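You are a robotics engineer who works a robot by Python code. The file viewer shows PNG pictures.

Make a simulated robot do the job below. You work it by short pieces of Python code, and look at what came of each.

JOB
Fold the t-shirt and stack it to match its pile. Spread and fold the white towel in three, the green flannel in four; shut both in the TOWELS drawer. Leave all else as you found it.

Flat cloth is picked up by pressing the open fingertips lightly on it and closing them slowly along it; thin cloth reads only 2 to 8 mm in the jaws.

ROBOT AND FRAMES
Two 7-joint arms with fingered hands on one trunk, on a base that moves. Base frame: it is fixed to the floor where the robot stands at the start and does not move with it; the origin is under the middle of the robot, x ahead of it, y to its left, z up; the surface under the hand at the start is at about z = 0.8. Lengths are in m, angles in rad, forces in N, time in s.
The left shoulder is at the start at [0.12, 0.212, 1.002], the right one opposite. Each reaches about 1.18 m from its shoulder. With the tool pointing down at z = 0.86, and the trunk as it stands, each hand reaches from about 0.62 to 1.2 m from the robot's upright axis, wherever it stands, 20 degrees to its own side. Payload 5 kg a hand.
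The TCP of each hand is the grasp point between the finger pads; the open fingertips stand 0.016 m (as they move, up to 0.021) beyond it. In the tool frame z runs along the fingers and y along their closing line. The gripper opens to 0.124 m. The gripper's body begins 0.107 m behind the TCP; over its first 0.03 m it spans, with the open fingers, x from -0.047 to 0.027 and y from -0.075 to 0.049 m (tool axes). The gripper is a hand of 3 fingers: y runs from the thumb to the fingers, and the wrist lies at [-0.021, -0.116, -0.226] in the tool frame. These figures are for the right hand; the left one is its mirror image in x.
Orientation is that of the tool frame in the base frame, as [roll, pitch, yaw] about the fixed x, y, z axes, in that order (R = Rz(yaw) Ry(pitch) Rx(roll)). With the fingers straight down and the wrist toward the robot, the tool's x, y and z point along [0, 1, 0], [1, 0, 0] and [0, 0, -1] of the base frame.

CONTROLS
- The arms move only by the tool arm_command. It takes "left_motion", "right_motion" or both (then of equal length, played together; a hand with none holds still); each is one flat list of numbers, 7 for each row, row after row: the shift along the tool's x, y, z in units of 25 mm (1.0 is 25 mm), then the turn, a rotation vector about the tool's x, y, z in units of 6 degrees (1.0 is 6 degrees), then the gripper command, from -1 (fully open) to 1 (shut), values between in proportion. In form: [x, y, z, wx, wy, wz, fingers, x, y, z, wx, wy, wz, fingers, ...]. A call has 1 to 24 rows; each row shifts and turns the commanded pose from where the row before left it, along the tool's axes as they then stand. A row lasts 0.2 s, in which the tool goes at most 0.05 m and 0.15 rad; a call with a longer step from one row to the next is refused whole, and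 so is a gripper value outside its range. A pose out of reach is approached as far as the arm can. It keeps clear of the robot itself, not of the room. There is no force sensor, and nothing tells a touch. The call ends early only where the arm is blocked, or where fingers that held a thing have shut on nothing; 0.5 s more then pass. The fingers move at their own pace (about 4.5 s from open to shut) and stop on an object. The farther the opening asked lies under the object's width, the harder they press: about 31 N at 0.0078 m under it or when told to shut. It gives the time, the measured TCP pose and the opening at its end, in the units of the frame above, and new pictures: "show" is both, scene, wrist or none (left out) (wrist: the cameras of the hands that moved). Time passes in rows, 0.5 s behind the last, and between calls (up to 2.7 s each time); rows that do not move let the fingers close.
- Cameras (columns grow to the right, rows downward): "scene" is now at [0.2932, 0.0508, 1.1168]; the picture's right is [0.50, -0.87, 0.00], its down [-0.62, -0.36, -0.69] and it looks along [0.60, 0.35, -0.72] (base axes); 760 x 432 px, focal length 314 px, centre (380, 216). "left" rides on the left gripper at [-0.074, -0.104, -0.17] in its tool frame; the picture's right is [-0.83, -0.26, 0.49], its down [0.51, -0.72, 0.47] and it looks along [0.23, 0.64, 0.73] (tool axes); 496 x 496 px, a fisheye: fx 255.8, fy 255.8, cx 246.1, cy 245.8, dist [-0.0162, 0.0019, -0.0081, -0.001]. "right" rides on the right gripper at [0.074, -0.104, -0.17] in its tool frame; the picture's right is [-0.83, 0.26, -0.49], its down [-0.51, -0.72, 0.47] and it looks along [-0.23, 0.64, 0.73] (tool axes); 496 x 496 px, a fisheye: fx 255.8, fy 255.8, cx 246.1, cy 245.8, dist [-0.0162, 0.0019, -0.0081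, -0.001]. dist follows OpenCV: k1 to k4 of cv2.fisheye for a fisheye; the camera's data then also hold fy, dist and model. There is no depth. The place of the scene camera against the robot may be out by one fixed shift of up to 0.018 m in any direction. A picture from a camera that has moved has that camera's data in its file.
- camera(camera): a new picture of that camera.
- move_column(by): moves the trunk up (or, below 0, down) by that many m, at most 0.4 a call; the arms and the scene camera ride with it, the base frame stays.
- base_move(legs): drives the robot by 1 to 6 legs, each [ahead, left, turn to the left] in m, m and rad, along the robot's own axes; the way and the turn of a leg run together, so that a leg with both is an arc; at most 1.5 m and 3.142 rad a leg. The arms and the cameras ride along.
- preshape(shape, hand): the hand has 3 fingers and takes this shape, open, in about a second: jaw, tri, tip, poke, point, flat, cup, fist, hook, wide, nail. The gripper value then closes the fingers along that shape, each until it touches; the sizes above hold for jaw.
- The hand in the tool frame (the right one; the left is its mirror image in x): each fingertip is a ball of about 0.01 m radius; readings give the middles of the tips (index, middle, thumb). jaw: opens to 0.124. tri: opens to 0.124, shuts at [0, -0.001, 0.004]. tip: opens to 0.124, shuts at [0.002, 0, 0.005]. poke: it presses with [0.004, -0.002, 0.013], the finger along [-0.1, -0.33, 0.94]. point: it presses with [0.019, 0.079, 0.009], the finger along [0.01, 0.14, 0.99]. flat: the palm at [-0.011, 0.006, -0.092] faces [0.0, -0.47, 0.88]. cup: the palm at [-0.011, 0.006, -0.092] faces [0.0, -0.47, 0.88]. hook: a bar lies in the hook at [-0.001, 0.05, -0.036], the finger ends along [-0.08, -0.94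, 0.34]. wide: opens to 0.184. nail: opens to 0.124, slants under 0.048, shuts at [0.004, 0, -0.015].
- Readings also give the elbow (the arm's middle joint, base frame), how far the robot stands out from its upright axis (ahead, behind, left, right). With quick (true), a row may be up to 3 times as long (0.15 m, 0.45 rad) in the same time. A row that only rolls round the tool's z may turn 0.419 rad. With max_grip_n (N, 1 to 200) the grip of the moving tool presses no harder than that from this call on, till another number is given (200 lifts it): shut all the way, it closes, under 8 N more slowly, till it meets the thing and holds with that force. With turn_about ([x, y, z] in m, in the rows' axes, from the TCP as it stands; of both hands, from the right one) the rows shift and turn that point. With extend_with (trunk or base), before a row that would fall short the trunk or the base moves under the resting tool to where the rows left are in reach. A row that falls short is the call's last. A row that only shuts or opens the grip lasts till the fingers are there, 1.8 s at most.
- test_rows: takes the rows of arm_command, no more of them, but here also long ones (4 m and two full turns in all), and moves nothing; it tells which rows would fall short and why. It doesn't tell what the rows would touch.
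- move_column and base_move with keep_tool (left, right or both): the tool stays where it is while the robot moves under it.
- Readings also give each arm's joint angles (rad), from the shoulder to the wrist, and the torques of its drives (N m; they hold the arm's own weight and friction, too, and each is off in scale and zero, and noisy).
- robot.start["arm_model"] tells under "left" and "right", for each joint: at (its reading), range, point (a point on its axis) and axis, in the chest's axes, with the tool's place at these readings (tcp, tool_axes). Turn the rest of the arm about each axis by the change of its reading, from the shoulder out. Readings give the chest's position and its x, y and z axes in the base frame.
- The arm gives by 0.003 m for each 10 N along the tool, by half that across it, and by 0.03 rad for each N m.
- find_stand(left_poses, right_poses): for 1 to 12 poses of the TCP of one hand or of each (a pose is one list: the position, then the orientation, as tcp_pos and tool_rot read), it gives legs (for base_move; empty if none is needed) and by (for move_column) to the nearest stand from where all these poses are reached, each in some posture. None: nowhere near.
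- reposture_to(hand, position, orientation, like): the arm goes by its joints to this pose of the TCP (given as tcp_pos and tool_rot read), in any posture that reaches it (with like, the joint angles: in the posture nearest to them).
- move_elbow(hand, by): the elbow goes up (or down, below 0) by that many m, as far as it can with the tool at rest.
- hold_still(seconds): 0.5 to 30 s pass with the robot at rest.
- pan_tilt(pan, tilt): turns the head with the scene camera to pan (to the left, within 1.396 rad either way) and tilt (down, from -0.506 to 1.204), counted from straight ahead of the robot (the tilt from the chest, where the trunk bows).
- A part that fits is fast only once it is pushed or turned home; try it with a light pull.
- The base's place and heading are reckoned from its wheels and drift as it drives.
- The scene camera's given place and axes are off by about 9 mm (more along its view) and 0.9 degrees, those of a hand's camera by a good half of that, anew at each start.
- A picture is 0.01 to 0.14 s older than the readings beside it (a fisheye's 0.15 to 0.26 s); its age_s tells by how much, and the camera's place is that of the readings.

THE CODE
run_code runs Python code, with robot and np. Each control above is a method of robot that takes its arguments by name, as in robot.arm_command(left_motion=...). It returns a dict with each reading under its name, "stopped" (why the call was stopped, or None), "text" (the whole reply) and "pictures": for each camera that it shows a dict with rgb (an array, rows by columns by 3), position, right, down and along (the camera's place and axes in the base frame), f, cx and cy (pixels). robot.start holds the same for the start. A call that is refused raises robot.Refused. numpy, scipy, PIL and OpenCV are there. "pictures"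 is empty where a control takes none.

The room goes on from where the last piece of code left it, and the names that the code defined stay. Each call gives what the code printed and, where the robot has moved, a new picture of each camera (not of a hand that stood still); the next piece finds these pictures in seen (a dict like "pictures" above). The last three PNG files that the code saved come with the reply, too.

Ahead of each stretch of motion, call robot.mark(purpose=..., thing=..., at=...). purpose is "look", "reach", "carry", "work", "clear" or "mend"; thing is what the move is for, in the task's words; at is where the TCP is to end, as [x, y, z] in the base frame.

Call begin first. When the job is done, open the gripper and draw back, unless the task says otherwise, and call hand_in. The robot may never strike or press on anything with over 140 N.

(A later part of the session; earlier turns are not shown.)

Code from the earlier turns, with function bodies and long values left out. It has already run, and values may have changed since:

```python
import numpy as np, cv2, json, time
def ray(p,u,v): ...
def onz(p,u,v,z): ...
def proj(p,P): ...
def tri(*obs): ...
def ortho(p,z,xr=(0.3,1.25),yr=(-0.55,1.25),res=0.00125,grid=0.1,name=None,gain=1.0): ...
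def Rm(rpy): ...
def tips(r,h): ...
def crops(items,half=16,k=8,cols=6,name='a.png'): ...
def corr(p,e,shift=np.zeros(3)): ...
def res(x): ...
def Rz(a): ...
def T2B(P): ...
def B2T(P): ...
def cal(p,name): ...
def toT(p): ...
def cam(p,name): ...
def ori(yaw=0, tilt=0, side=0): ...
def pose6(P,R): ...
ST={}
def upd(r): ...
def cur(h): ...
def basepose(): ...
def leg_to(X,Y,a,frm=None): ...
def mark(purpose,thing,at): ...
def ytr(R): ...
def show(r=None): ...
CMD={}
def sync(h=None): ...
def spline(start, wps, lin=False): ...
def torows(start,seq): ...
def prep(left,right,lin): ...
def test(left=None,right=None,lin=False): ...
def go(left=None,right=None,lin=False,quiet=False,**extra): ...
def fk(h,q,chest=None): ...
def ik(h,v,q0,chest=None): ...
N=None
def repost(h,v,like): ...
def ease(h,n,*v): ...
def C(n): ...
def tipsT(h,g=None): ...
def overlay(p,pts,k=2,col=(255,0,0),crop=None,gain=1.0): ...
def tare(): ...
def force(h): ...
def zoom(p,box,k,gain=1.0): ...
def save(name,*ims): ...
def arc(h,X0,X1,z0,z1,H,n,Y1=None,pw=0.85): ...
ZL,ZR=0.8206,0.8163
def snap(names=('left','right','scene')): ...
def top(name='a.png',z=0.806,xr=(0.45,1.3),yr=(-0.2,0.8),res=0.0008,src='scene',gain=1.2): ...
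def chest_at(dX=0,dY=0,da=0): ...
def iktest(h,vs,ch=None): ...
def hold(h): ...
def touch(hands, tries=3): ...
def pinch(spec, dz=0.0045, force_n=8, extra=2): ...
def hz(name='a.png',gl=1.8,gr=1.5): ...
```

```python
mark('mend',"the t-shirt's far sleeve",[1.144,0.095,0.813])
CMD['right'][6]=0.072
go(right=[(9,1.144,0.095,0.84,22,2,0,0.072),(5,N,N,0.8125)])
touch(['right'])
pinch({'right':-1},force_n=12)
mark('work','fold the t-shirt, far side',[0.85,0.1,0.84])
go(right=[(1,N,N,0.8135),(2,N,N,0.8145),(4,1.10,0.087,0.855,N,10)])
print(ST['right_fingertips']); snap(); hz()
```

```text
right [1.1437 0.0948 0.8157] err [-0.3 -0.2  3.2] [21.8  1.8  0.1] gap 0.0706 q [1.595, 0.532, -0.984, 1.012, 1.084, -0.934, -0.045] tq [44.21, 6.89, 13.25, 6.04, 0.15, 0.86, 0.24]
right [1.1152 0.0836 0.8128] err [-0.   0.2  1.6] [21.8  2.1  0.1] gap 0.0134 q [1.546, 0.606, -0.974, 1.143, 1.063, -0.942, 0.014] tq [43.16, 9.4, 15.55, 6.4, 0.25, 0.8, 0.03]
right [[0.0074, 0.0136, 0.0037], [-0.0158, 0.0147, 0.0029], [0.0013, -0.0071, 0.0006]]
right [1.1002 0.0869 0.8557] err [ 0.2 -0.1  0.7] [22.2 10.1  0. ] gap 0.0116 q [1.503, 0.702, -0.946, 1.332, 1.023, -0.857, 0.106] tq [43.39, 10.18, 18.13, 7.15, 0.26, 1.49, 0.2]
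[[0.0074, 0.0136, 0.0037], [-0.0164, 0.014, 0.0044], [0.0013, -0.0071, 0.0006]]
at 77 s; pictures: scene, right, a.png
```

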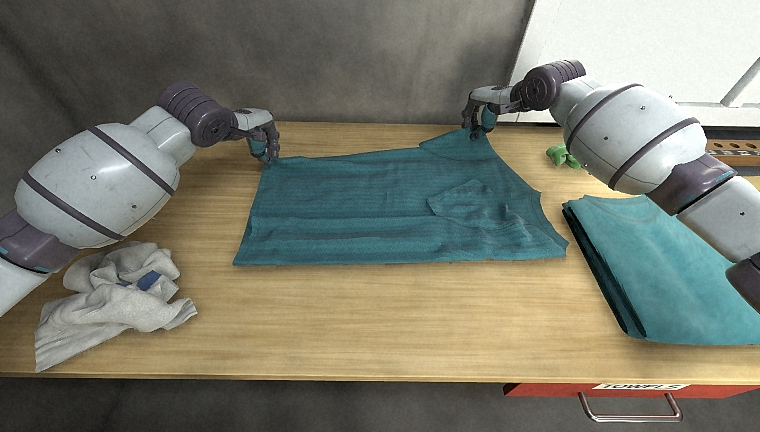

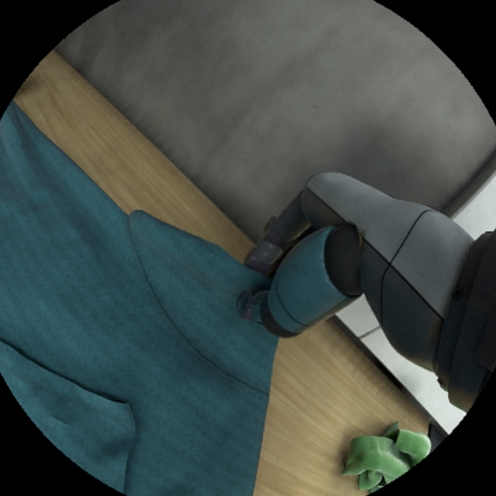

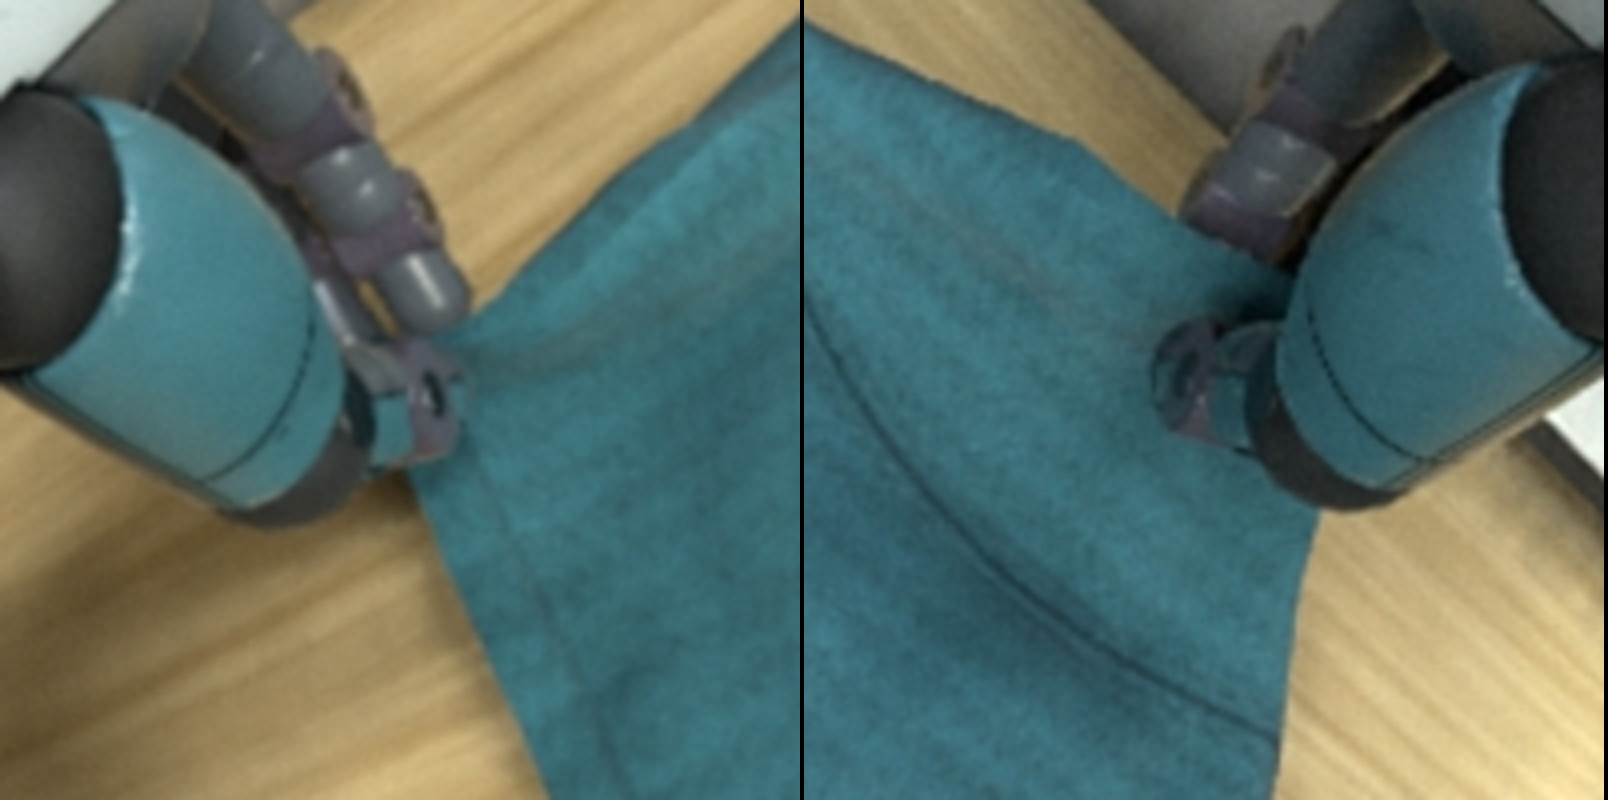

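```python
top(xr=(0.6,1.3),yr=(-0.15,0.75),res=0.0007); show()
```

```text
t 76.8 stopped None base [ 0.1481  0.3393 -0.002 ] chest [0.2066 0.3381 1.2269]
left [1.0054 0.6117 0.8448] [-6.1 10.   0. ] gap 0.0099 q [1.211, 0.773, -0.691, 1.702, 0.609, -1.08, 0.543] tq [37.74, 13.36, 14.8, 8.52, -0.69, 1.36, 0.29] elb [0.48 0.87 0.96]
right [1.1002 0.0869 0.8557] [22.2 10.1  0. ] gap 0.0116 q [1.503, 0.702, -0.946, 1.332, 1.023, -0.857, 0.106] tq [43.39, 10.18, 18.13, 7.15, 0.26, 1.49, 0.2] elb [ 0.56 -0.16  1.03]
at 77 s; pictures: a.png
```

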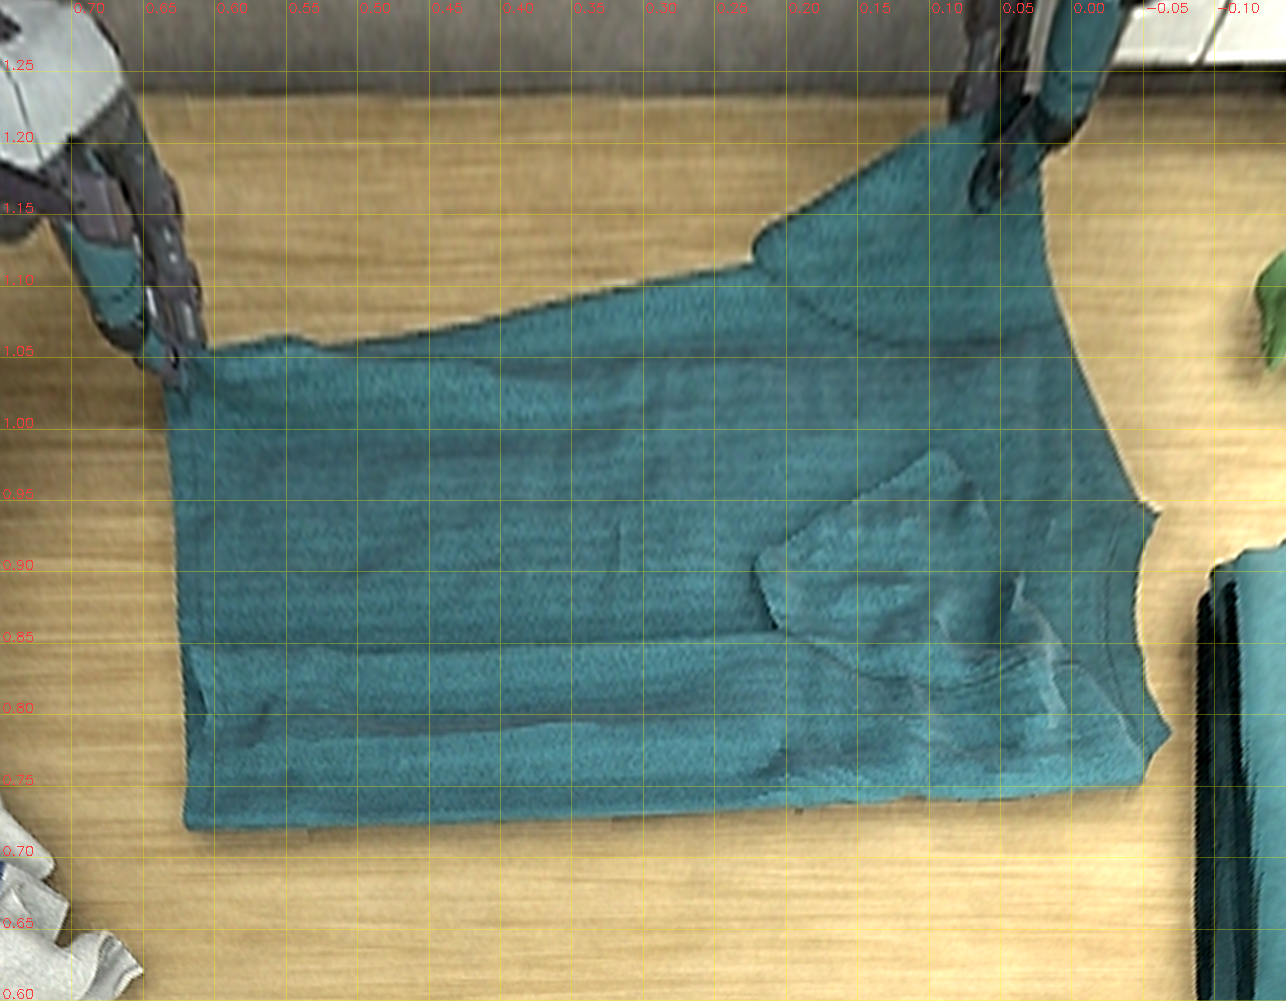

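```python
mark('work','fold the t-shirt, far side',[0.915,0.08,0.85])
go([(4,0.992,N,0.856,N,18),(4,0.97,N,0.858,N,25),(5,0.945,0.611,0.848,N,30)],
   [(4,1.06,0.087,0.895,18,18),(4,0.995,0.085,0.905,12,25),(5,0.915,0.082,0.855,8,30)])
snap(); top(xr=(0.6,1.3),yr=(-0.15,0.75),res=0.0007); show()
save('b.png',zoom(seen['left'],(100,100,496,496),2,1.8),zoom(seen['right'],(0,100,396,496),2,1.6))
```

```text
left [0.9449 0.6112 0.8481] err [-0.1  0.2  0.1] [-6.2 29.8  0. ] gap 0.0099 q [0.88, 0.864, -0.543, 1.967, 0.206, -0.801, 0.801] tq [28.34, 19.47, 13.51, 9.49, -0.79, 1.4, 0.27]
right [0.9151 0.0818 0.8557] err [ 0.1 -0.2  0.7] [ 7.9 30.3  0.2] gap 0.0114 q [0.927, 0.965, -0.67, 2.049, 0.15, -0.796, 0.96] tq [26.04, 21.04, 17.14, 8.66, -0.76, 1.25, 0.25]
t 80.1 stopped None base [ 0.1481  0.3393 -0.002 ] chest [0.207  0.3383 1.2263]
left [0.9449 0.6112 0.8481] [-6.2 29.8  0. ] gap 0.0099 q [0.88, 0.864, -0.543, 1.967, 0.206, -0.801, 0.801] tq [28.34, 19.47, 13.51, 9.49, -0.79, 1.4, 0.27] elb [0.37 0.9  0.93]
right [0.9151 0.0818 0.8557] [ 7.9 30.3  0.2] gap 0.0114 q [0.927, 0.965, -0.67, 2.049, 0.15, -0.796, 0.96] tq [26.04, 21.04, 17.14, 8.66, -0.76, 1.25, 0.25] elb [ 0.37 -0.25  0.96]
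at 80 s; pictures: scene, right, left, a.png, b.png
```

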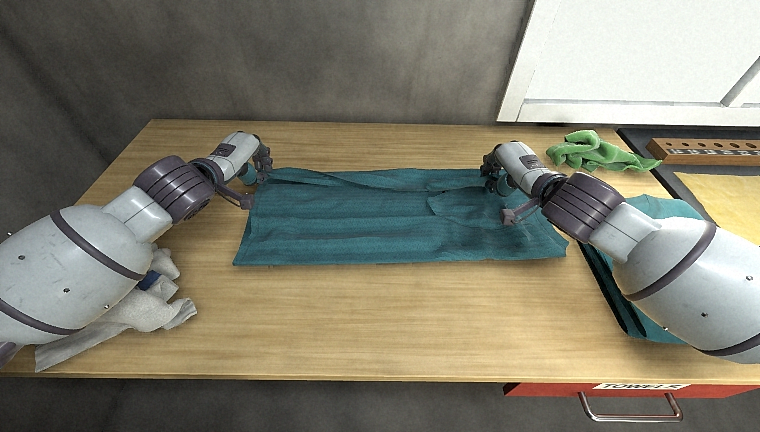

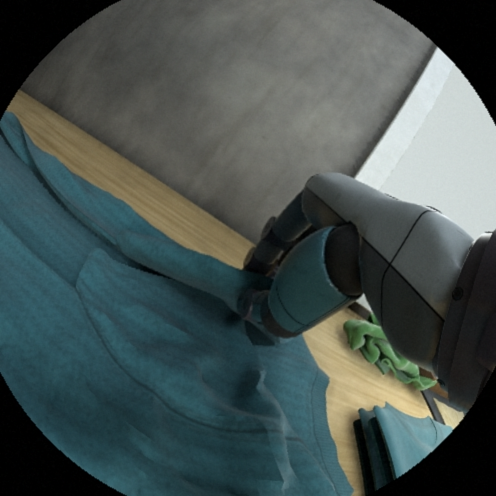

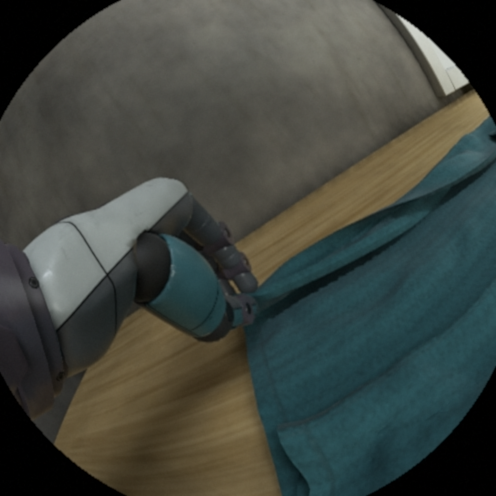

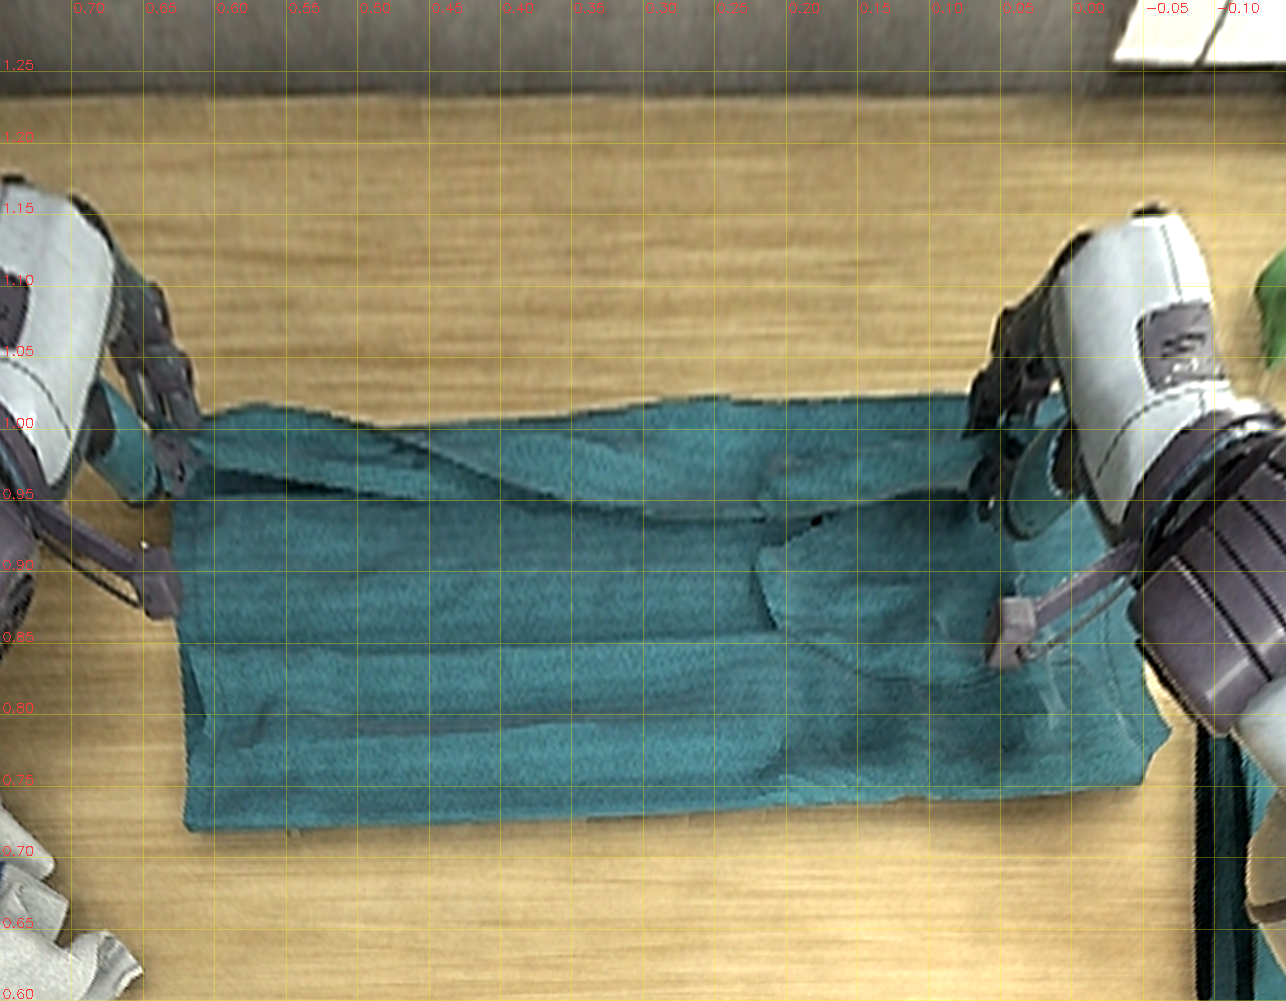

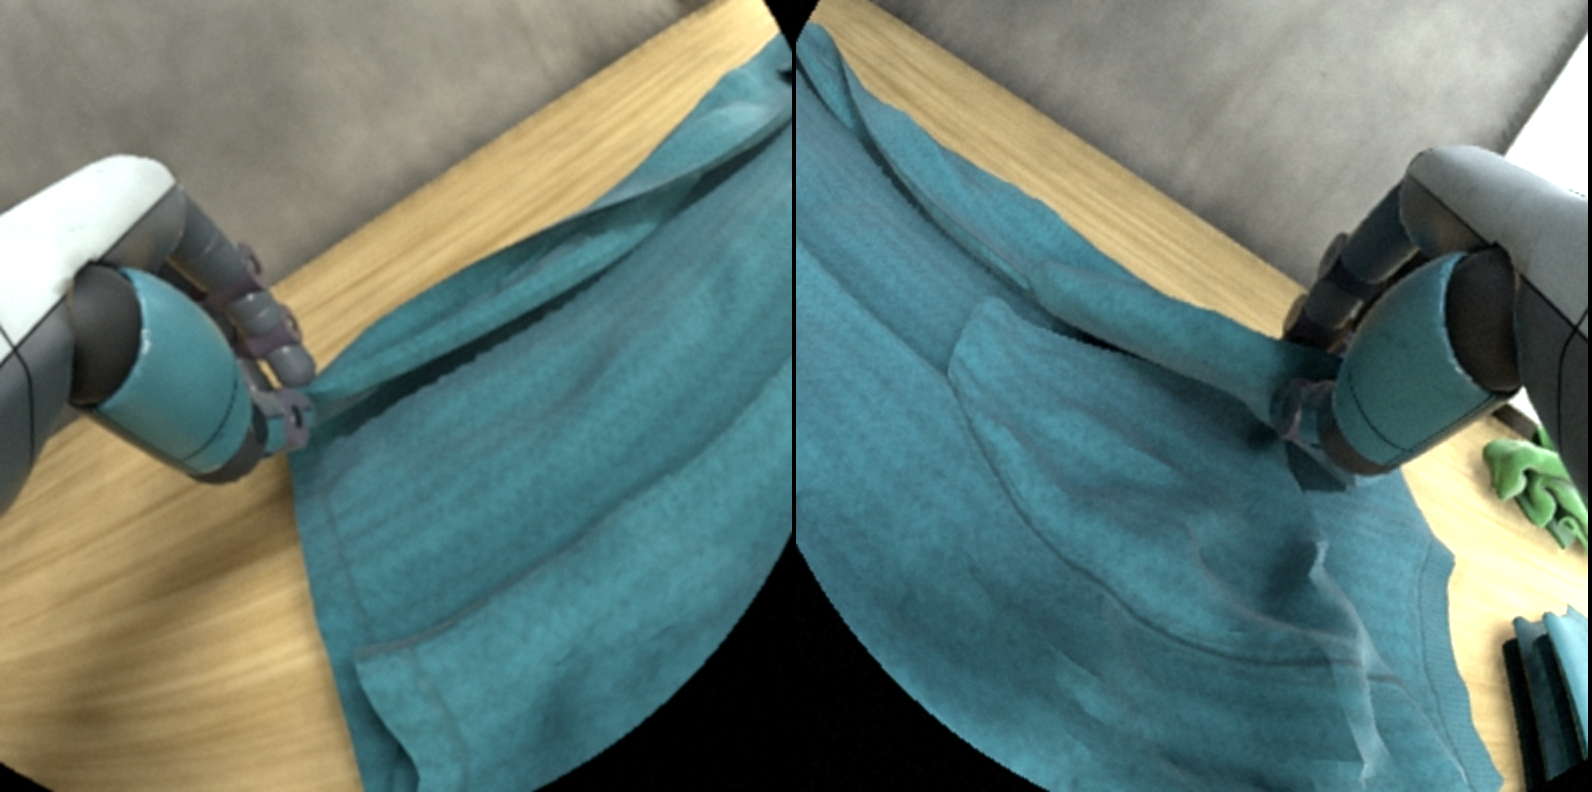

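```python
mark('work',"lay the t-shirt's far flap flat",[0.83,0.61,0.842])
L_=[(3,0.935,N,0.842,N,22,N,0.0),(7,0.945,N,0.843,N,-8,N,0.042),(2,0.925,N,0.842,N,-12),(7,0.835,N,0.841)]
R_=[(3,0.905,N,0.848,N,22,N,0.0),(7,0.92,0.088,0.848,N,-8,N,0.048),(2,0.895,0.09,0.846,N,-12),(7,0.745,N,0.846)]
if 'short' not in test(L_,R_):
    go(L_,R_); snap(); top(xr=(0.6,1.3),yr=(-0.15,0.75),res=0.0007); show()
    save('b.png',zoom(seen['left'],(100,100,496,496),2,1.8),zoom(seen['right'],(0,100,396,496),2,1.6))
```

```text
left max step [0.015 0.087] 19
right max step [0.027 0.087] 19
every row is in reach
left fingertips at the last pose, as now bent (base frame): [[0.782, 0.68, 0.835], [0.784, 0.703, 0.835], [0.763, 0.688, 0.841]]
right fingertips at the last pose, as now bent (base frame): [[0.744, 0.172, 0.839], [0.749, 0.148, 0.841], [0.726, 0.16, 0.847]]
left [0.8337 0.6112 0.8417] err [-1.3  0.2  0.7] [ -6.  -11.9   0.3] gap 0.0406 q [1.157, 0.908, -0.686, 1.972, 0.853, -1.485, 0.632] tq [30.97, 16.52, 14.24, 7.3, -0.48, 0.88, 0.22]
right [0.7446 0.09   0.8467] err [-0.4  0.   0.7] [  7.8 -11.8  -0.2] gap 0.0474 q [1.18, 1.063, -0.833, 2.21, 0.881, -1.431, 0.819] tq [24.81, 18.1, 17.2, 5.94, -0.36, 0.81, 0.2]
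t 85.2 stopped None base [ 0.1481  0.3393 -0.002 ] chest [0.2062 0.3379 1.2273]
left [0.8337 0.6112 0.8417] [ -6.  -11.9   0.3] gap 0.0406 q [1.157, 0.908, -0.686, 1.972, 0.853, -1.485, 0.632] tq [30.97, 16.52, 14.24, 7.3, -0.48, 0.88, 0.22] elb [0.44 0.91 0.99]
right [0.7446 0.09   0.8467] [  7.8 -11.8  -0.2] gap 0.0474 q [1.18, 1.063, -0.833, 2.21, 0.881, -1.431, 0.819] tq [24.81, 18.1, 17.2, 5.94, -0.36, 0.81, 0.2] elb [ 0.4  -0.28  1.03]
at 85 s; pictures: scene, right, left, a.png, b.png
```

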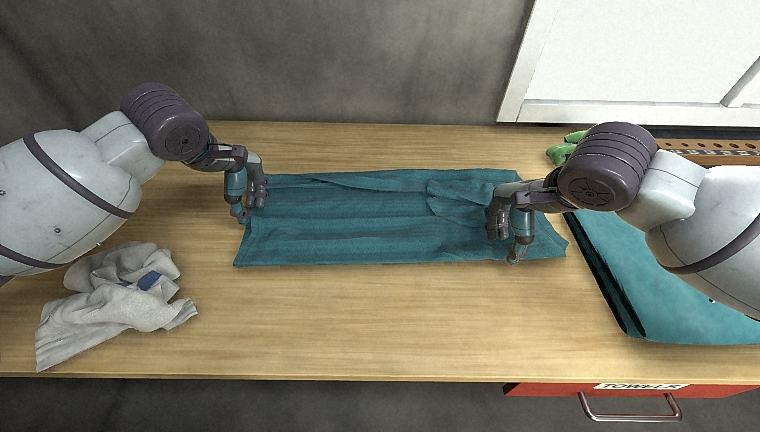

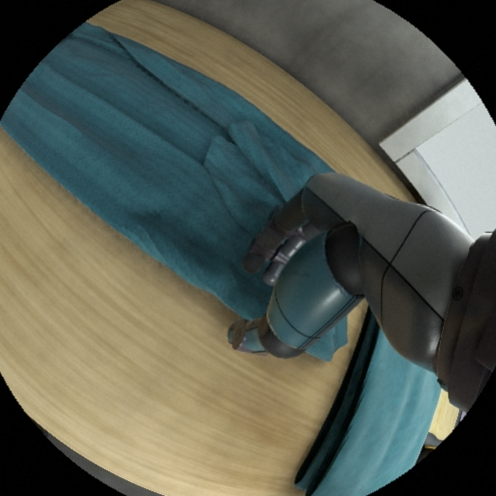

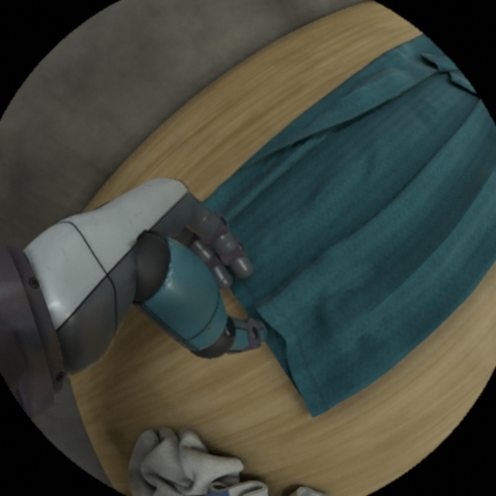

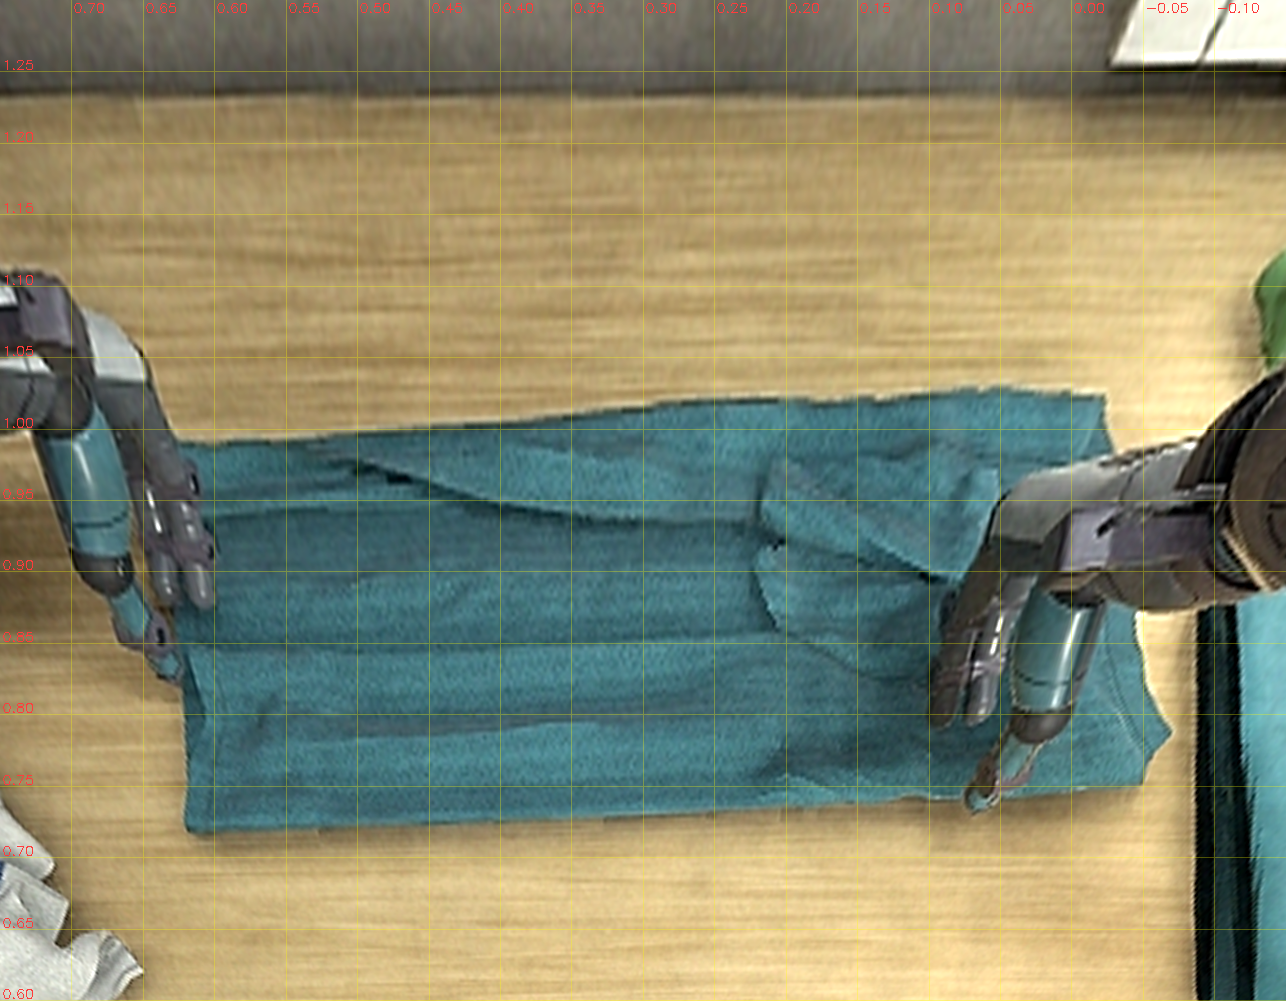

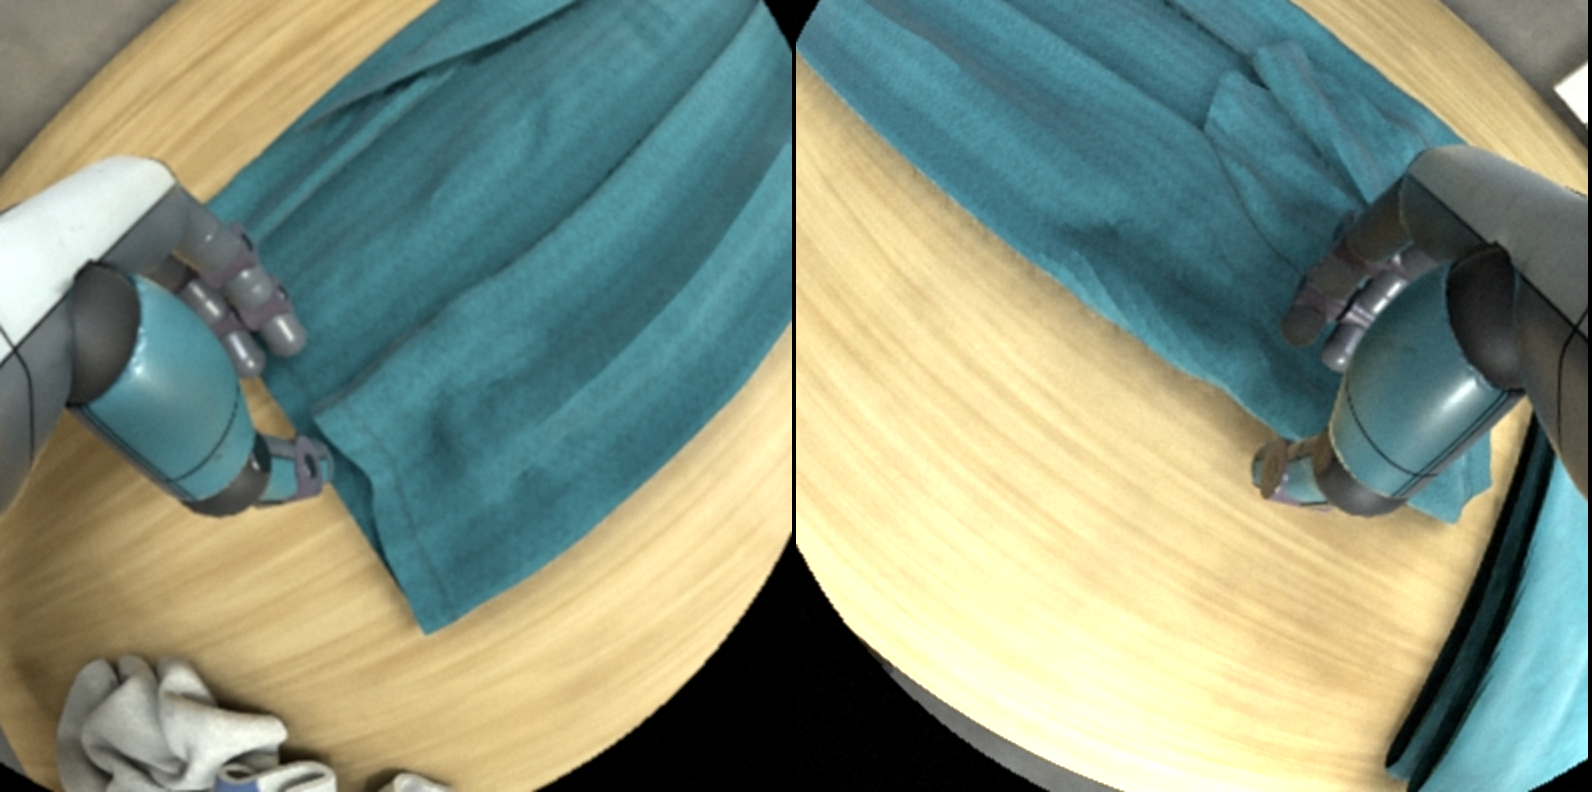

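```python
iktest('left',[[0.74,0.58,0.82,-90,2,0],[0.755,0.28,1.1,-90,-15,0],[0.77,0.0,0.85,-90,-35,0],[0.77,-0.1,0.85,-90,0,0]])
iktest('right',[[0.9,0.3,0.9,50,0,0],[0.955,0.58,0.82,90,2,0],[0.97,0.28,1.1,90,15,0],[0.985,0.0,0.85,90,35,0],[0.985,-0.1,0.85,90,0,0]])
for dY,da in((-0.40,0.0),(-0.45,0.3),(-0.55,0.5)):
    ch=chest_at(0.0,dY,da); print(dY,da)
    iktest('left',[[0.75,0.25,0.82,30,2,0],[0.75,0.25,0.82,60,2,0],[0.75,0.25,0.82,85,2,0],[0.75,0.1,1.2,60,0,0]],ch)
    iktest('right',[[0.97,0.25,0.82,90,2,0],[0.97,0.1,1.2,60,0,0]],ch)
save('a.png',zoom(seen['scene'],(220,150,400,280),8,1.5))
```

```text
l [0.74, 0.58, 0.82, -90, 2, 0] [ 0.92  0.88 -0.44  1.92  1.56 -1.45 -0.96] 0.0 0.0 elb [0.38 0.91 0.94]
l [0.755, 0.28, 1.1, -90, -15, 0] [ 1.68  0.27 -0.78  1.86  1.41 -1.92 -0.18] 0.0 0.0 elb [0.67 0.65 1.06]
l [0.77, 0.0, 0.85, -90, -35, 0] [ 1.66 -0.29 -1.27  1.1   1.03 -1.7  -0.28] 0.0 0.0 elb [0.64 0.38 1.05]
l [0.77, -0.1, 0.85, -90, 0, 0] [ 1.48 -0.23 -1.1   1.24  1.02 -1.25 -0.37] 0.0 0.0 elb [0.61 0.41 0.98]
r [0.9, 0.3, 0.9, 50, 0, 0] [ 1.45  0.61 -0.92  1.8   1.07 -1.26  0.07] 0.0 0.0 elb [ 0.57 -0.13  1.  ]
r [0.955, 0.58, 0.82, 90, 2, 0] [ 1.56 -0.01 -0.98  1.01  1.3  -1.24 -0.82] 0.0 0.0 elb [0.65 0.16 1.  ]
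r [0.97, 0.28, 1.1, 90, 15, 0] [ 1.67  0.43 -0.63  1.32  1.68 -1.57 -0.83] 0.0 0.0 elb [ 0.64 -0.05  1.07]
r [0.985, 0.0, 0.85, 90, 35, 0] [ 1.45  0.55 -0.41  0.66  1.9  -1.76 -1.64] 0.0 0.0 elb [ 0.58 -0.11  1.  ]
r [0.985, -0.1, 0.85, 90, 0, 0] [ 1.53  0.68 -0.63  0.86  1.53 -1.71 -1.55] 0.0 0.0 elb [ 0.57 -0.16  1.04]
-0.4 0.0
l [0.75, 0.25, 0.82, 30, 2, 0] [ 0.84  0.98 -0.59  2.29  0.35 -1.67  1.33] 0.0 0.0 elb [0.35 0.54 0.96]
l [0.75, 0.25, 0.82, 60, 2, 0] [ 1.29  0.99 -1.1   2.21  0.52 -1.98  2.  ] 0.0 0.0 elb [0.44 0.53 1.03]
l [0.75, 0.25, 0.82, 85, 2, 0] [ 1.83  0.94 -1.69  2.09  0.97 -1.98  2.63] 0.0 0.0 elb [0.52 0.52 1.14]
l [0.75, 0.1, 1.2, 60, 0, 0] [ 2.69  0.71 -1.78  2.12  1.61 -1.98  2.31] 0.0 0.0 elb [0.54 0.43 1.43]
r [0.97, 0.25, 0.82, 90, 2, 0] [ 1.6  -0.2  -0.89  0.74  1.21 -1.22 -0.91] 0.0 0.0 elb [ 0.65 -0.15  1.03]
r [0.97, 0.1, 1.2, 60, 0, 0] [ 1.89  0.05 -0.72  1.27  1.1  -1.63 -0.08] 0.0 0.0 elb [ 0.7  -0.27  1.15]
-0.45 0.3
l [0.75, 0.25, 0.82, 30, 2, 0] [ 1.08  0.7  -0.78  2.12  0.32 -1.63  1.09] 0.0 0.0 elb [0.29 0.46 0.91]
l [0.75, 0.25, 0.82, 60, 2, 0] [ 1.25  0.64 -0.98  2.04  0.29 -1.98  1.62] 0.0 0.0 elb [0.36 0.45 0.94]
l [0.75, 0.25, 0.82, 85, 2, 0] [ 1.8   0.65 -1.62  1.92  0.85 -1.98  2.41] 0.0 0.0 elb [0.45 0.48 1.11]
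l [0.75, 0.1, 1.2, 60, 0, 0] [ 2.51  0.48 -1.58  1.98  1.46 -1.98  2.14] 0.0 0.0 elb [0.49 0.41 1.4 ]
r [0.97, 0.25, 0.82, 90, 2, 0] [ 1.55  0.14 -0.87  1.    1.23 -1.19 -0.71] 0.0 0.0 elb [ 0.7 -0.2  1. ]
r [0.97, 0.1, 1.2, 60, 0, 0] [ 1.86  0.38 -0.72  1.45  1.14 -1.64  0.07] 0.0 0.0 elb [ 0.76 -0.31  1.15]
-0.55 0.5
l [0.75, 0.25, 0.82, 30, 2, 0] [ 1.19  0.61 -0.82  1.94  0.39 -1.49  0.9 ] 0.0 0.0 elb [0.24 0.36 0.92]
l [0.75, 0.25, 0.82, 60, 2, 0] [ 1.19  0.46 -0.82  1.88  0.14 -1.84  1.27] 0.0 0.0 elb [0.29 0.32 0.89]
l [0.75, 0.25, 0.82, 85, 2, 0] [ 1.6   0.53 -1.34  1.77  0.57 -1.98  2.02] 0.0 0.0 elb [0.35 0.38 1.03]
l [0.75, 0.1, 1.2, 60, 0, 0] [ 2.36  0.42 -1.44  1.89  1.28 -1.98  1.88] 0.0 0.0 elb [0.41 0.36 1.35]
r [0.97, 0.25, 0.82, 90, 2, 0] [ 1.56  0.22 -0.84  0.95  1.2  -1.14 -0.65] 0.0 0.0 elb [ 0.73 -0.23  1.01]
r [0.97, 0.1, 1.2, 60, 0, 0] [ 1.86  0.47 -0.71  1.45  1.08 -1.64  0.16] 0.0 0.0 elb [ 0.79 -0.33  1.15]
at 85 s; pictures: a.png
```

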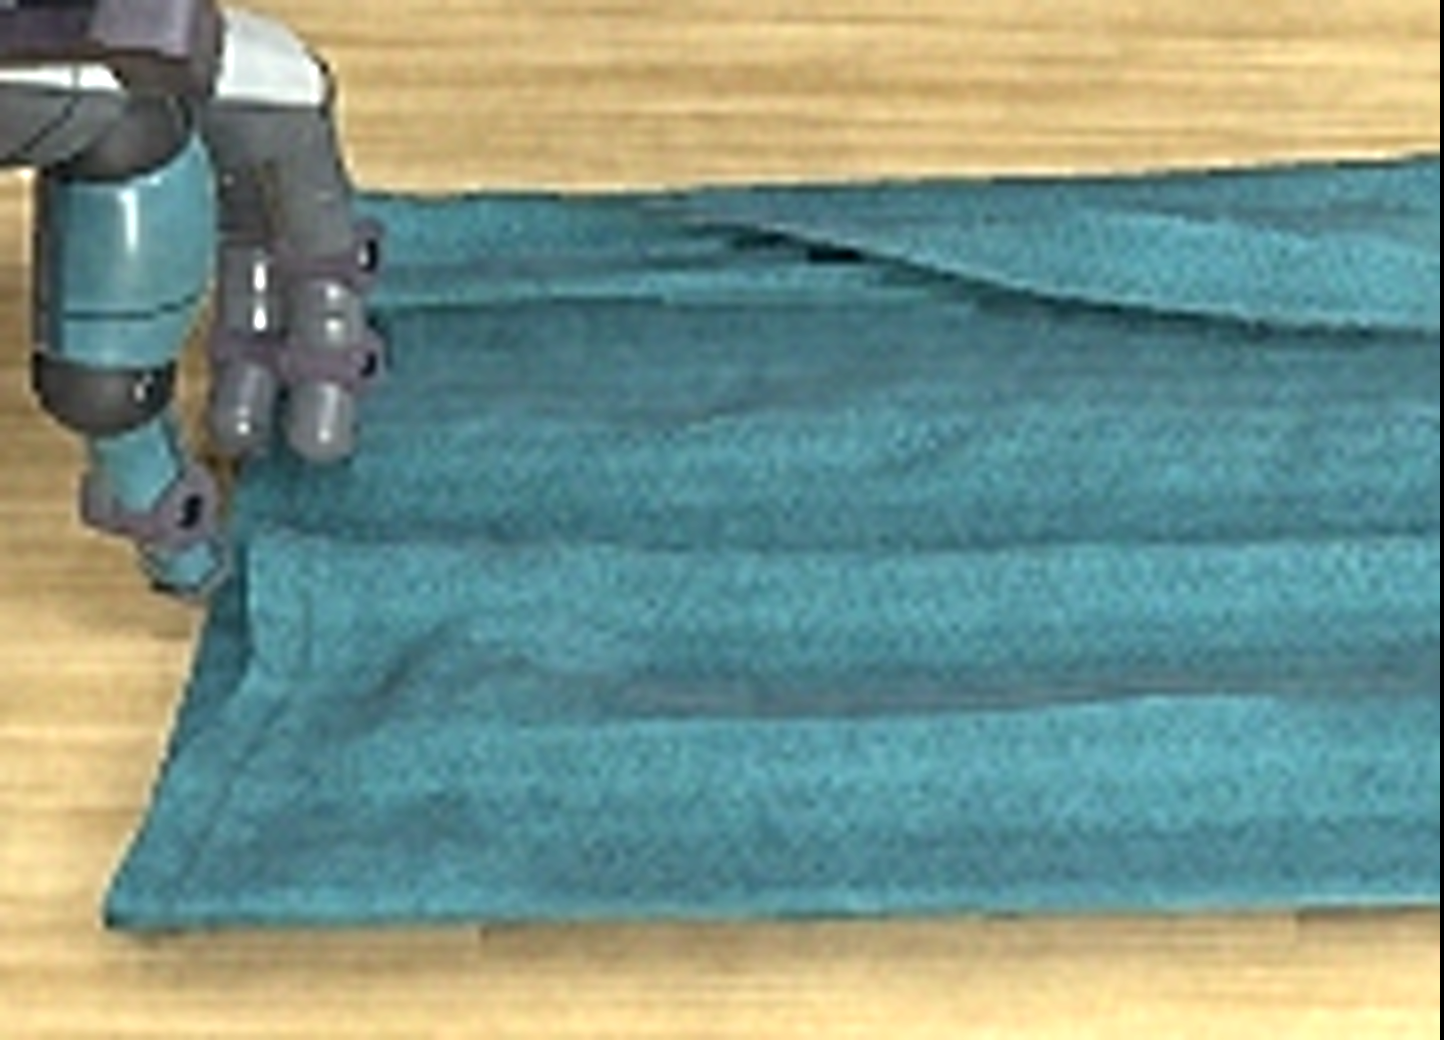

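```python
mark('work',"lay the t-shirt's far flap flat",[0.85,0.59,0.834])
L_=[(3,0.87,0.605,0.862,N,-10),(4,0.962,0.59,0.86),(3,0.972,N,0.8345,N,-12),(3,0.945,N,0.833),(6,0.85,N,0.833)]
R_=[(3,0.75,0.095,0.875,N,-5),(16,0.84,0.20,0.95,45,0,0,0.07)]
go(L_,R_); snap(); top(xr=(0.6,1.3),yr=(-0.15,0.75),res=0.0007)
save('b.png',zoom(seen['left'],(100,100,496,496),2,1.8),zoom(seen['scene'],(220,150,400,280),5,1.5))
```

```text
left [0.8501 0.5899 0.8335] err [ 0.1 -0.1  0.5] [ -6.1 -11.8   0.2] gap 0.0415 q [1.183, 0.853, -0.714, 1.934, 0.822, -1.491, 0.637] tq [32.14, 13.65, 13.55, 6.68, -0.41, 0.74, 0.19]
right [0.8405 0.1997 0.9504] err [ 0.5 -0.3  0.4] [44.9 -0.  -0.2] gap 0.0685 q [1.419, 0.853, -0.831, 2.019, 1.162, -1.29, 0.164] tq [32.93, 11.02, 17.32, 5.08, 0.08, 1.39, 0.25]
at 90 s; pictures: scene, right, left, a.png, b.png
```

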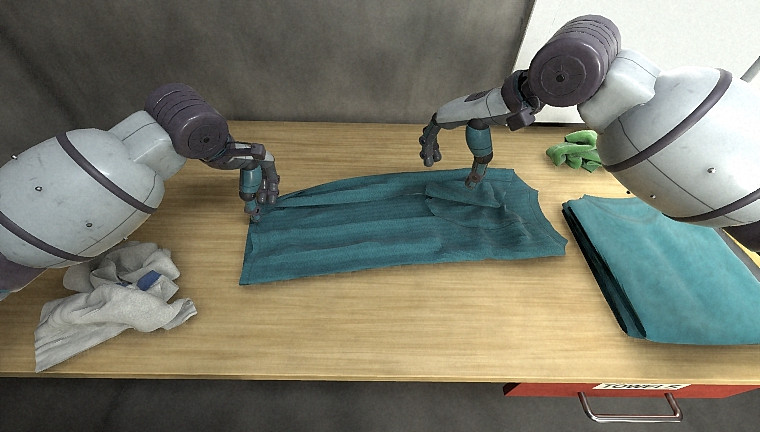

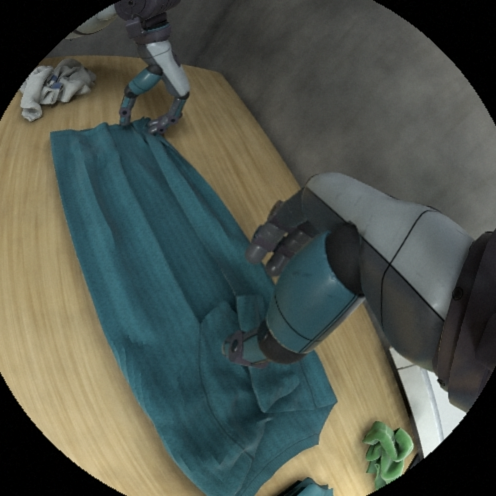

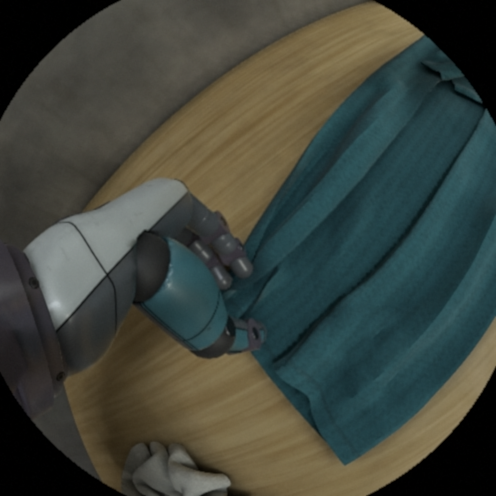

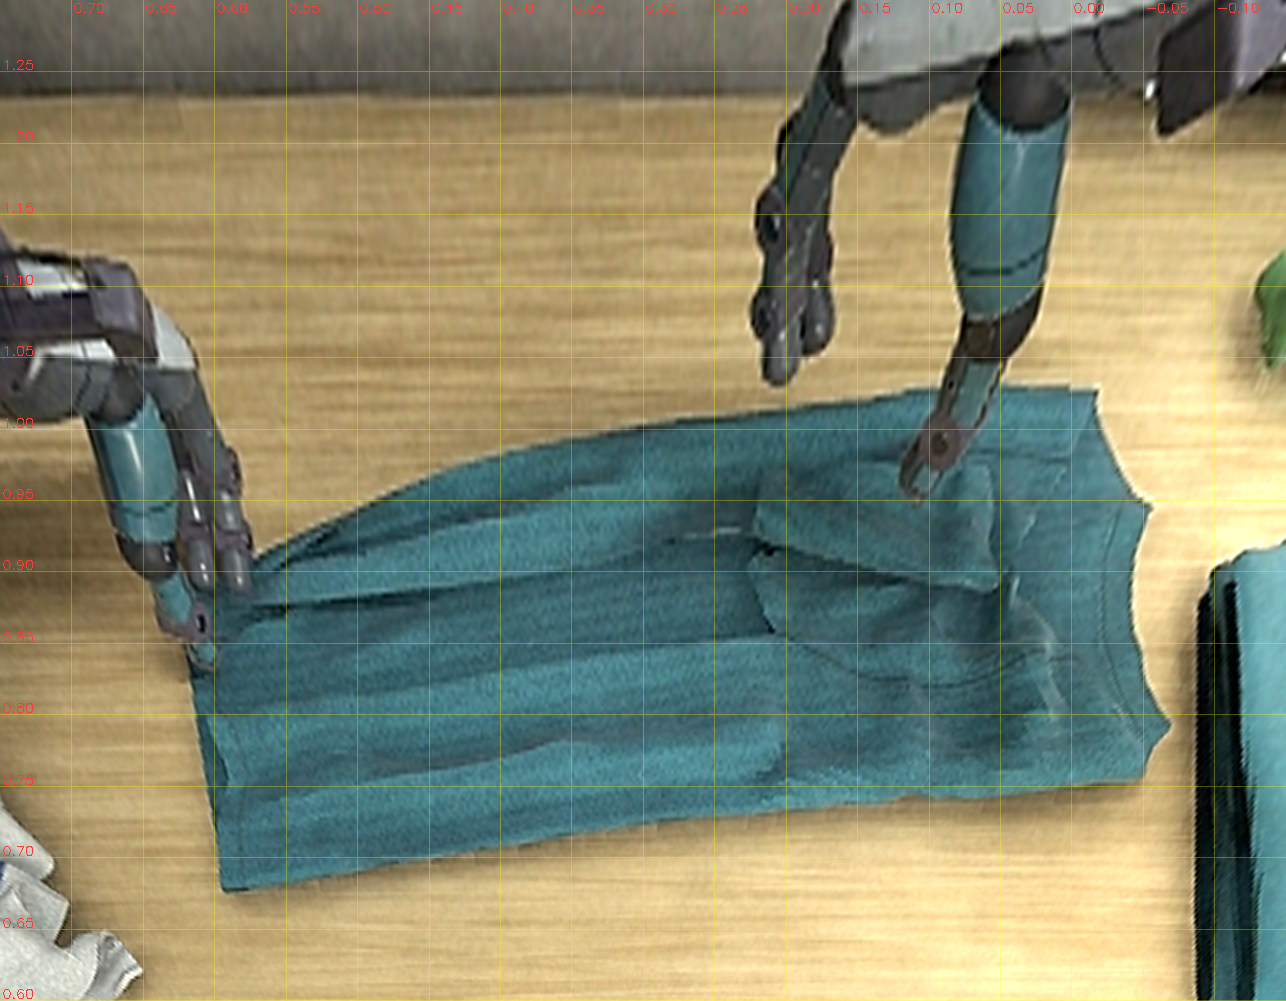

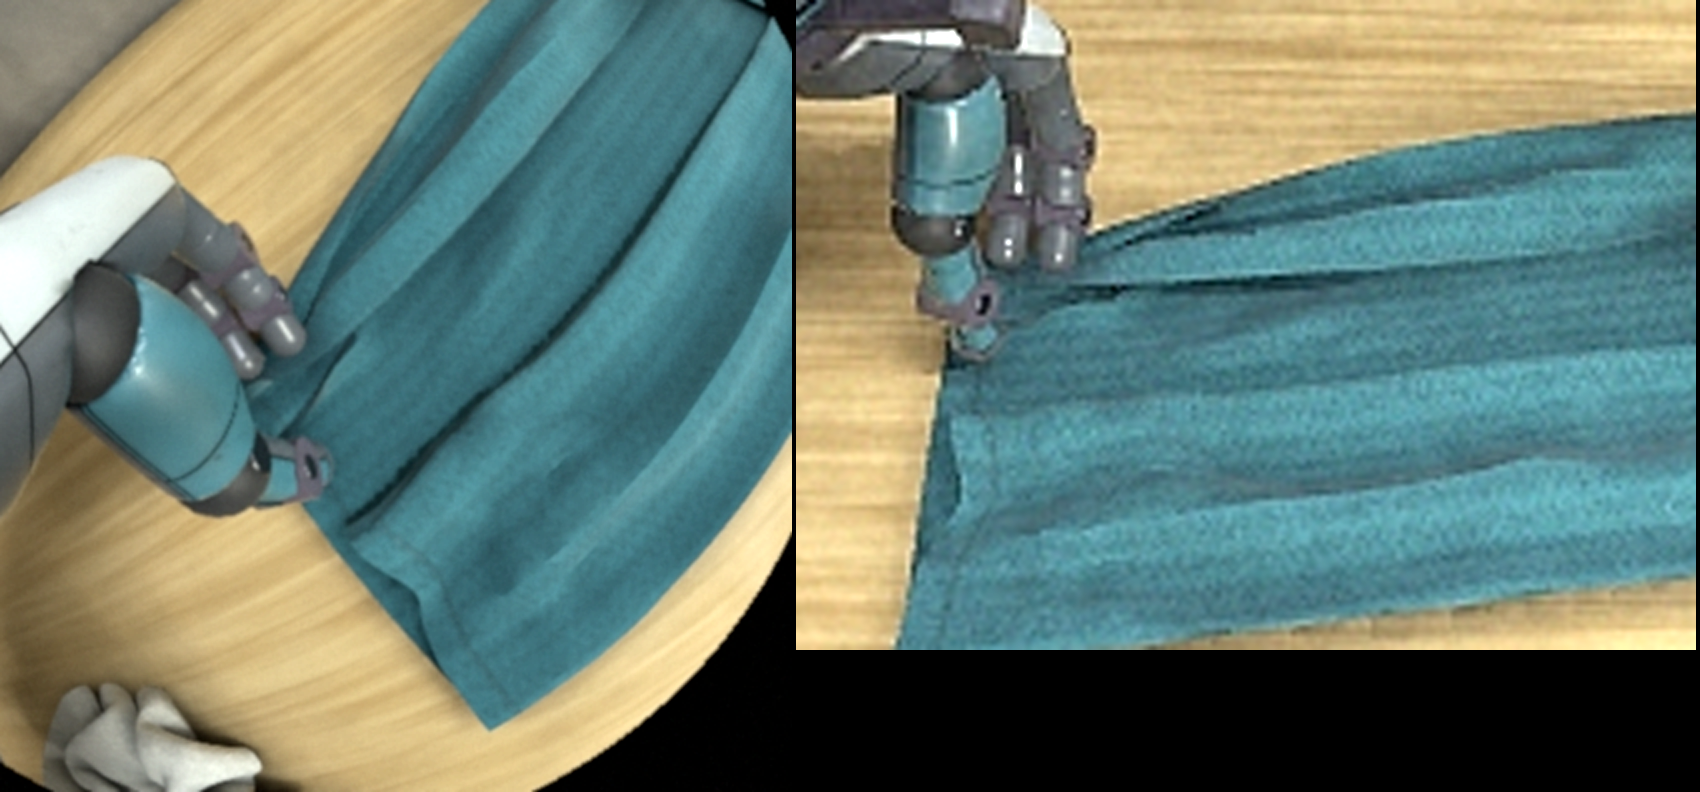

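```python
mark('reach',"the t-shirt's hem corners",[0.70,0.555,0.87])
L_=[(3,0.852,N,0.865,N,-8,N,0.045),(14,0.705,0.56,0.875,-83,2,0,0.06)]
R_=[(5,0.87,0.28,0.94,58,0,0,0.06),(12,0.92,0.50,0.90,92,2,0)]
if 'short' not in test(L_,R_):
    go(L_,R_); snap(); top(xr=(0.6,1.1),yr=(0.25,0.75),res=0.0005)
    save('b.png',zoom(seen['right'],(100,100,400,400),3,1.6),zoom(seen['left'],(0,200,300,496),3,1.8))
```

```text
left max step [0.02 0.17] 17
right max step [0.02  0.052] 17
every row is in reach
left fingertips at the last pose, as now bent (base frame): [[0.647, 0.594, 0.871], [0.669, 0.598, 0.871], [0.641, 0.656, 0.87]]
right fingertips at the last pose, as now bent (base frame): [[0.853, 0.629, 0.897], [0.878, 0.631, 0.897], [0.874, 0.54, 0.896]]
Traceback (most recent call last):
  File "code35", line 6, in <module>
    go(L_,R_); snap(); top(xr=(0.6,1.1),yr=(0.25,0.75),res=0.0005)
    ~~^^^^^^^
  File "code8", line 48, in go
    assert mx[0]<=0.05*k and mx[1]<=0.15*k,(h,mx)
           ^^^^^^^^^^^^^^^^^^^^^^^^^^^^^^^
AssertionError: ('left', [np.float64(0.0195008689294864), np.float64(0.1703181963519389)])
at 90 s; pictures: scene
```

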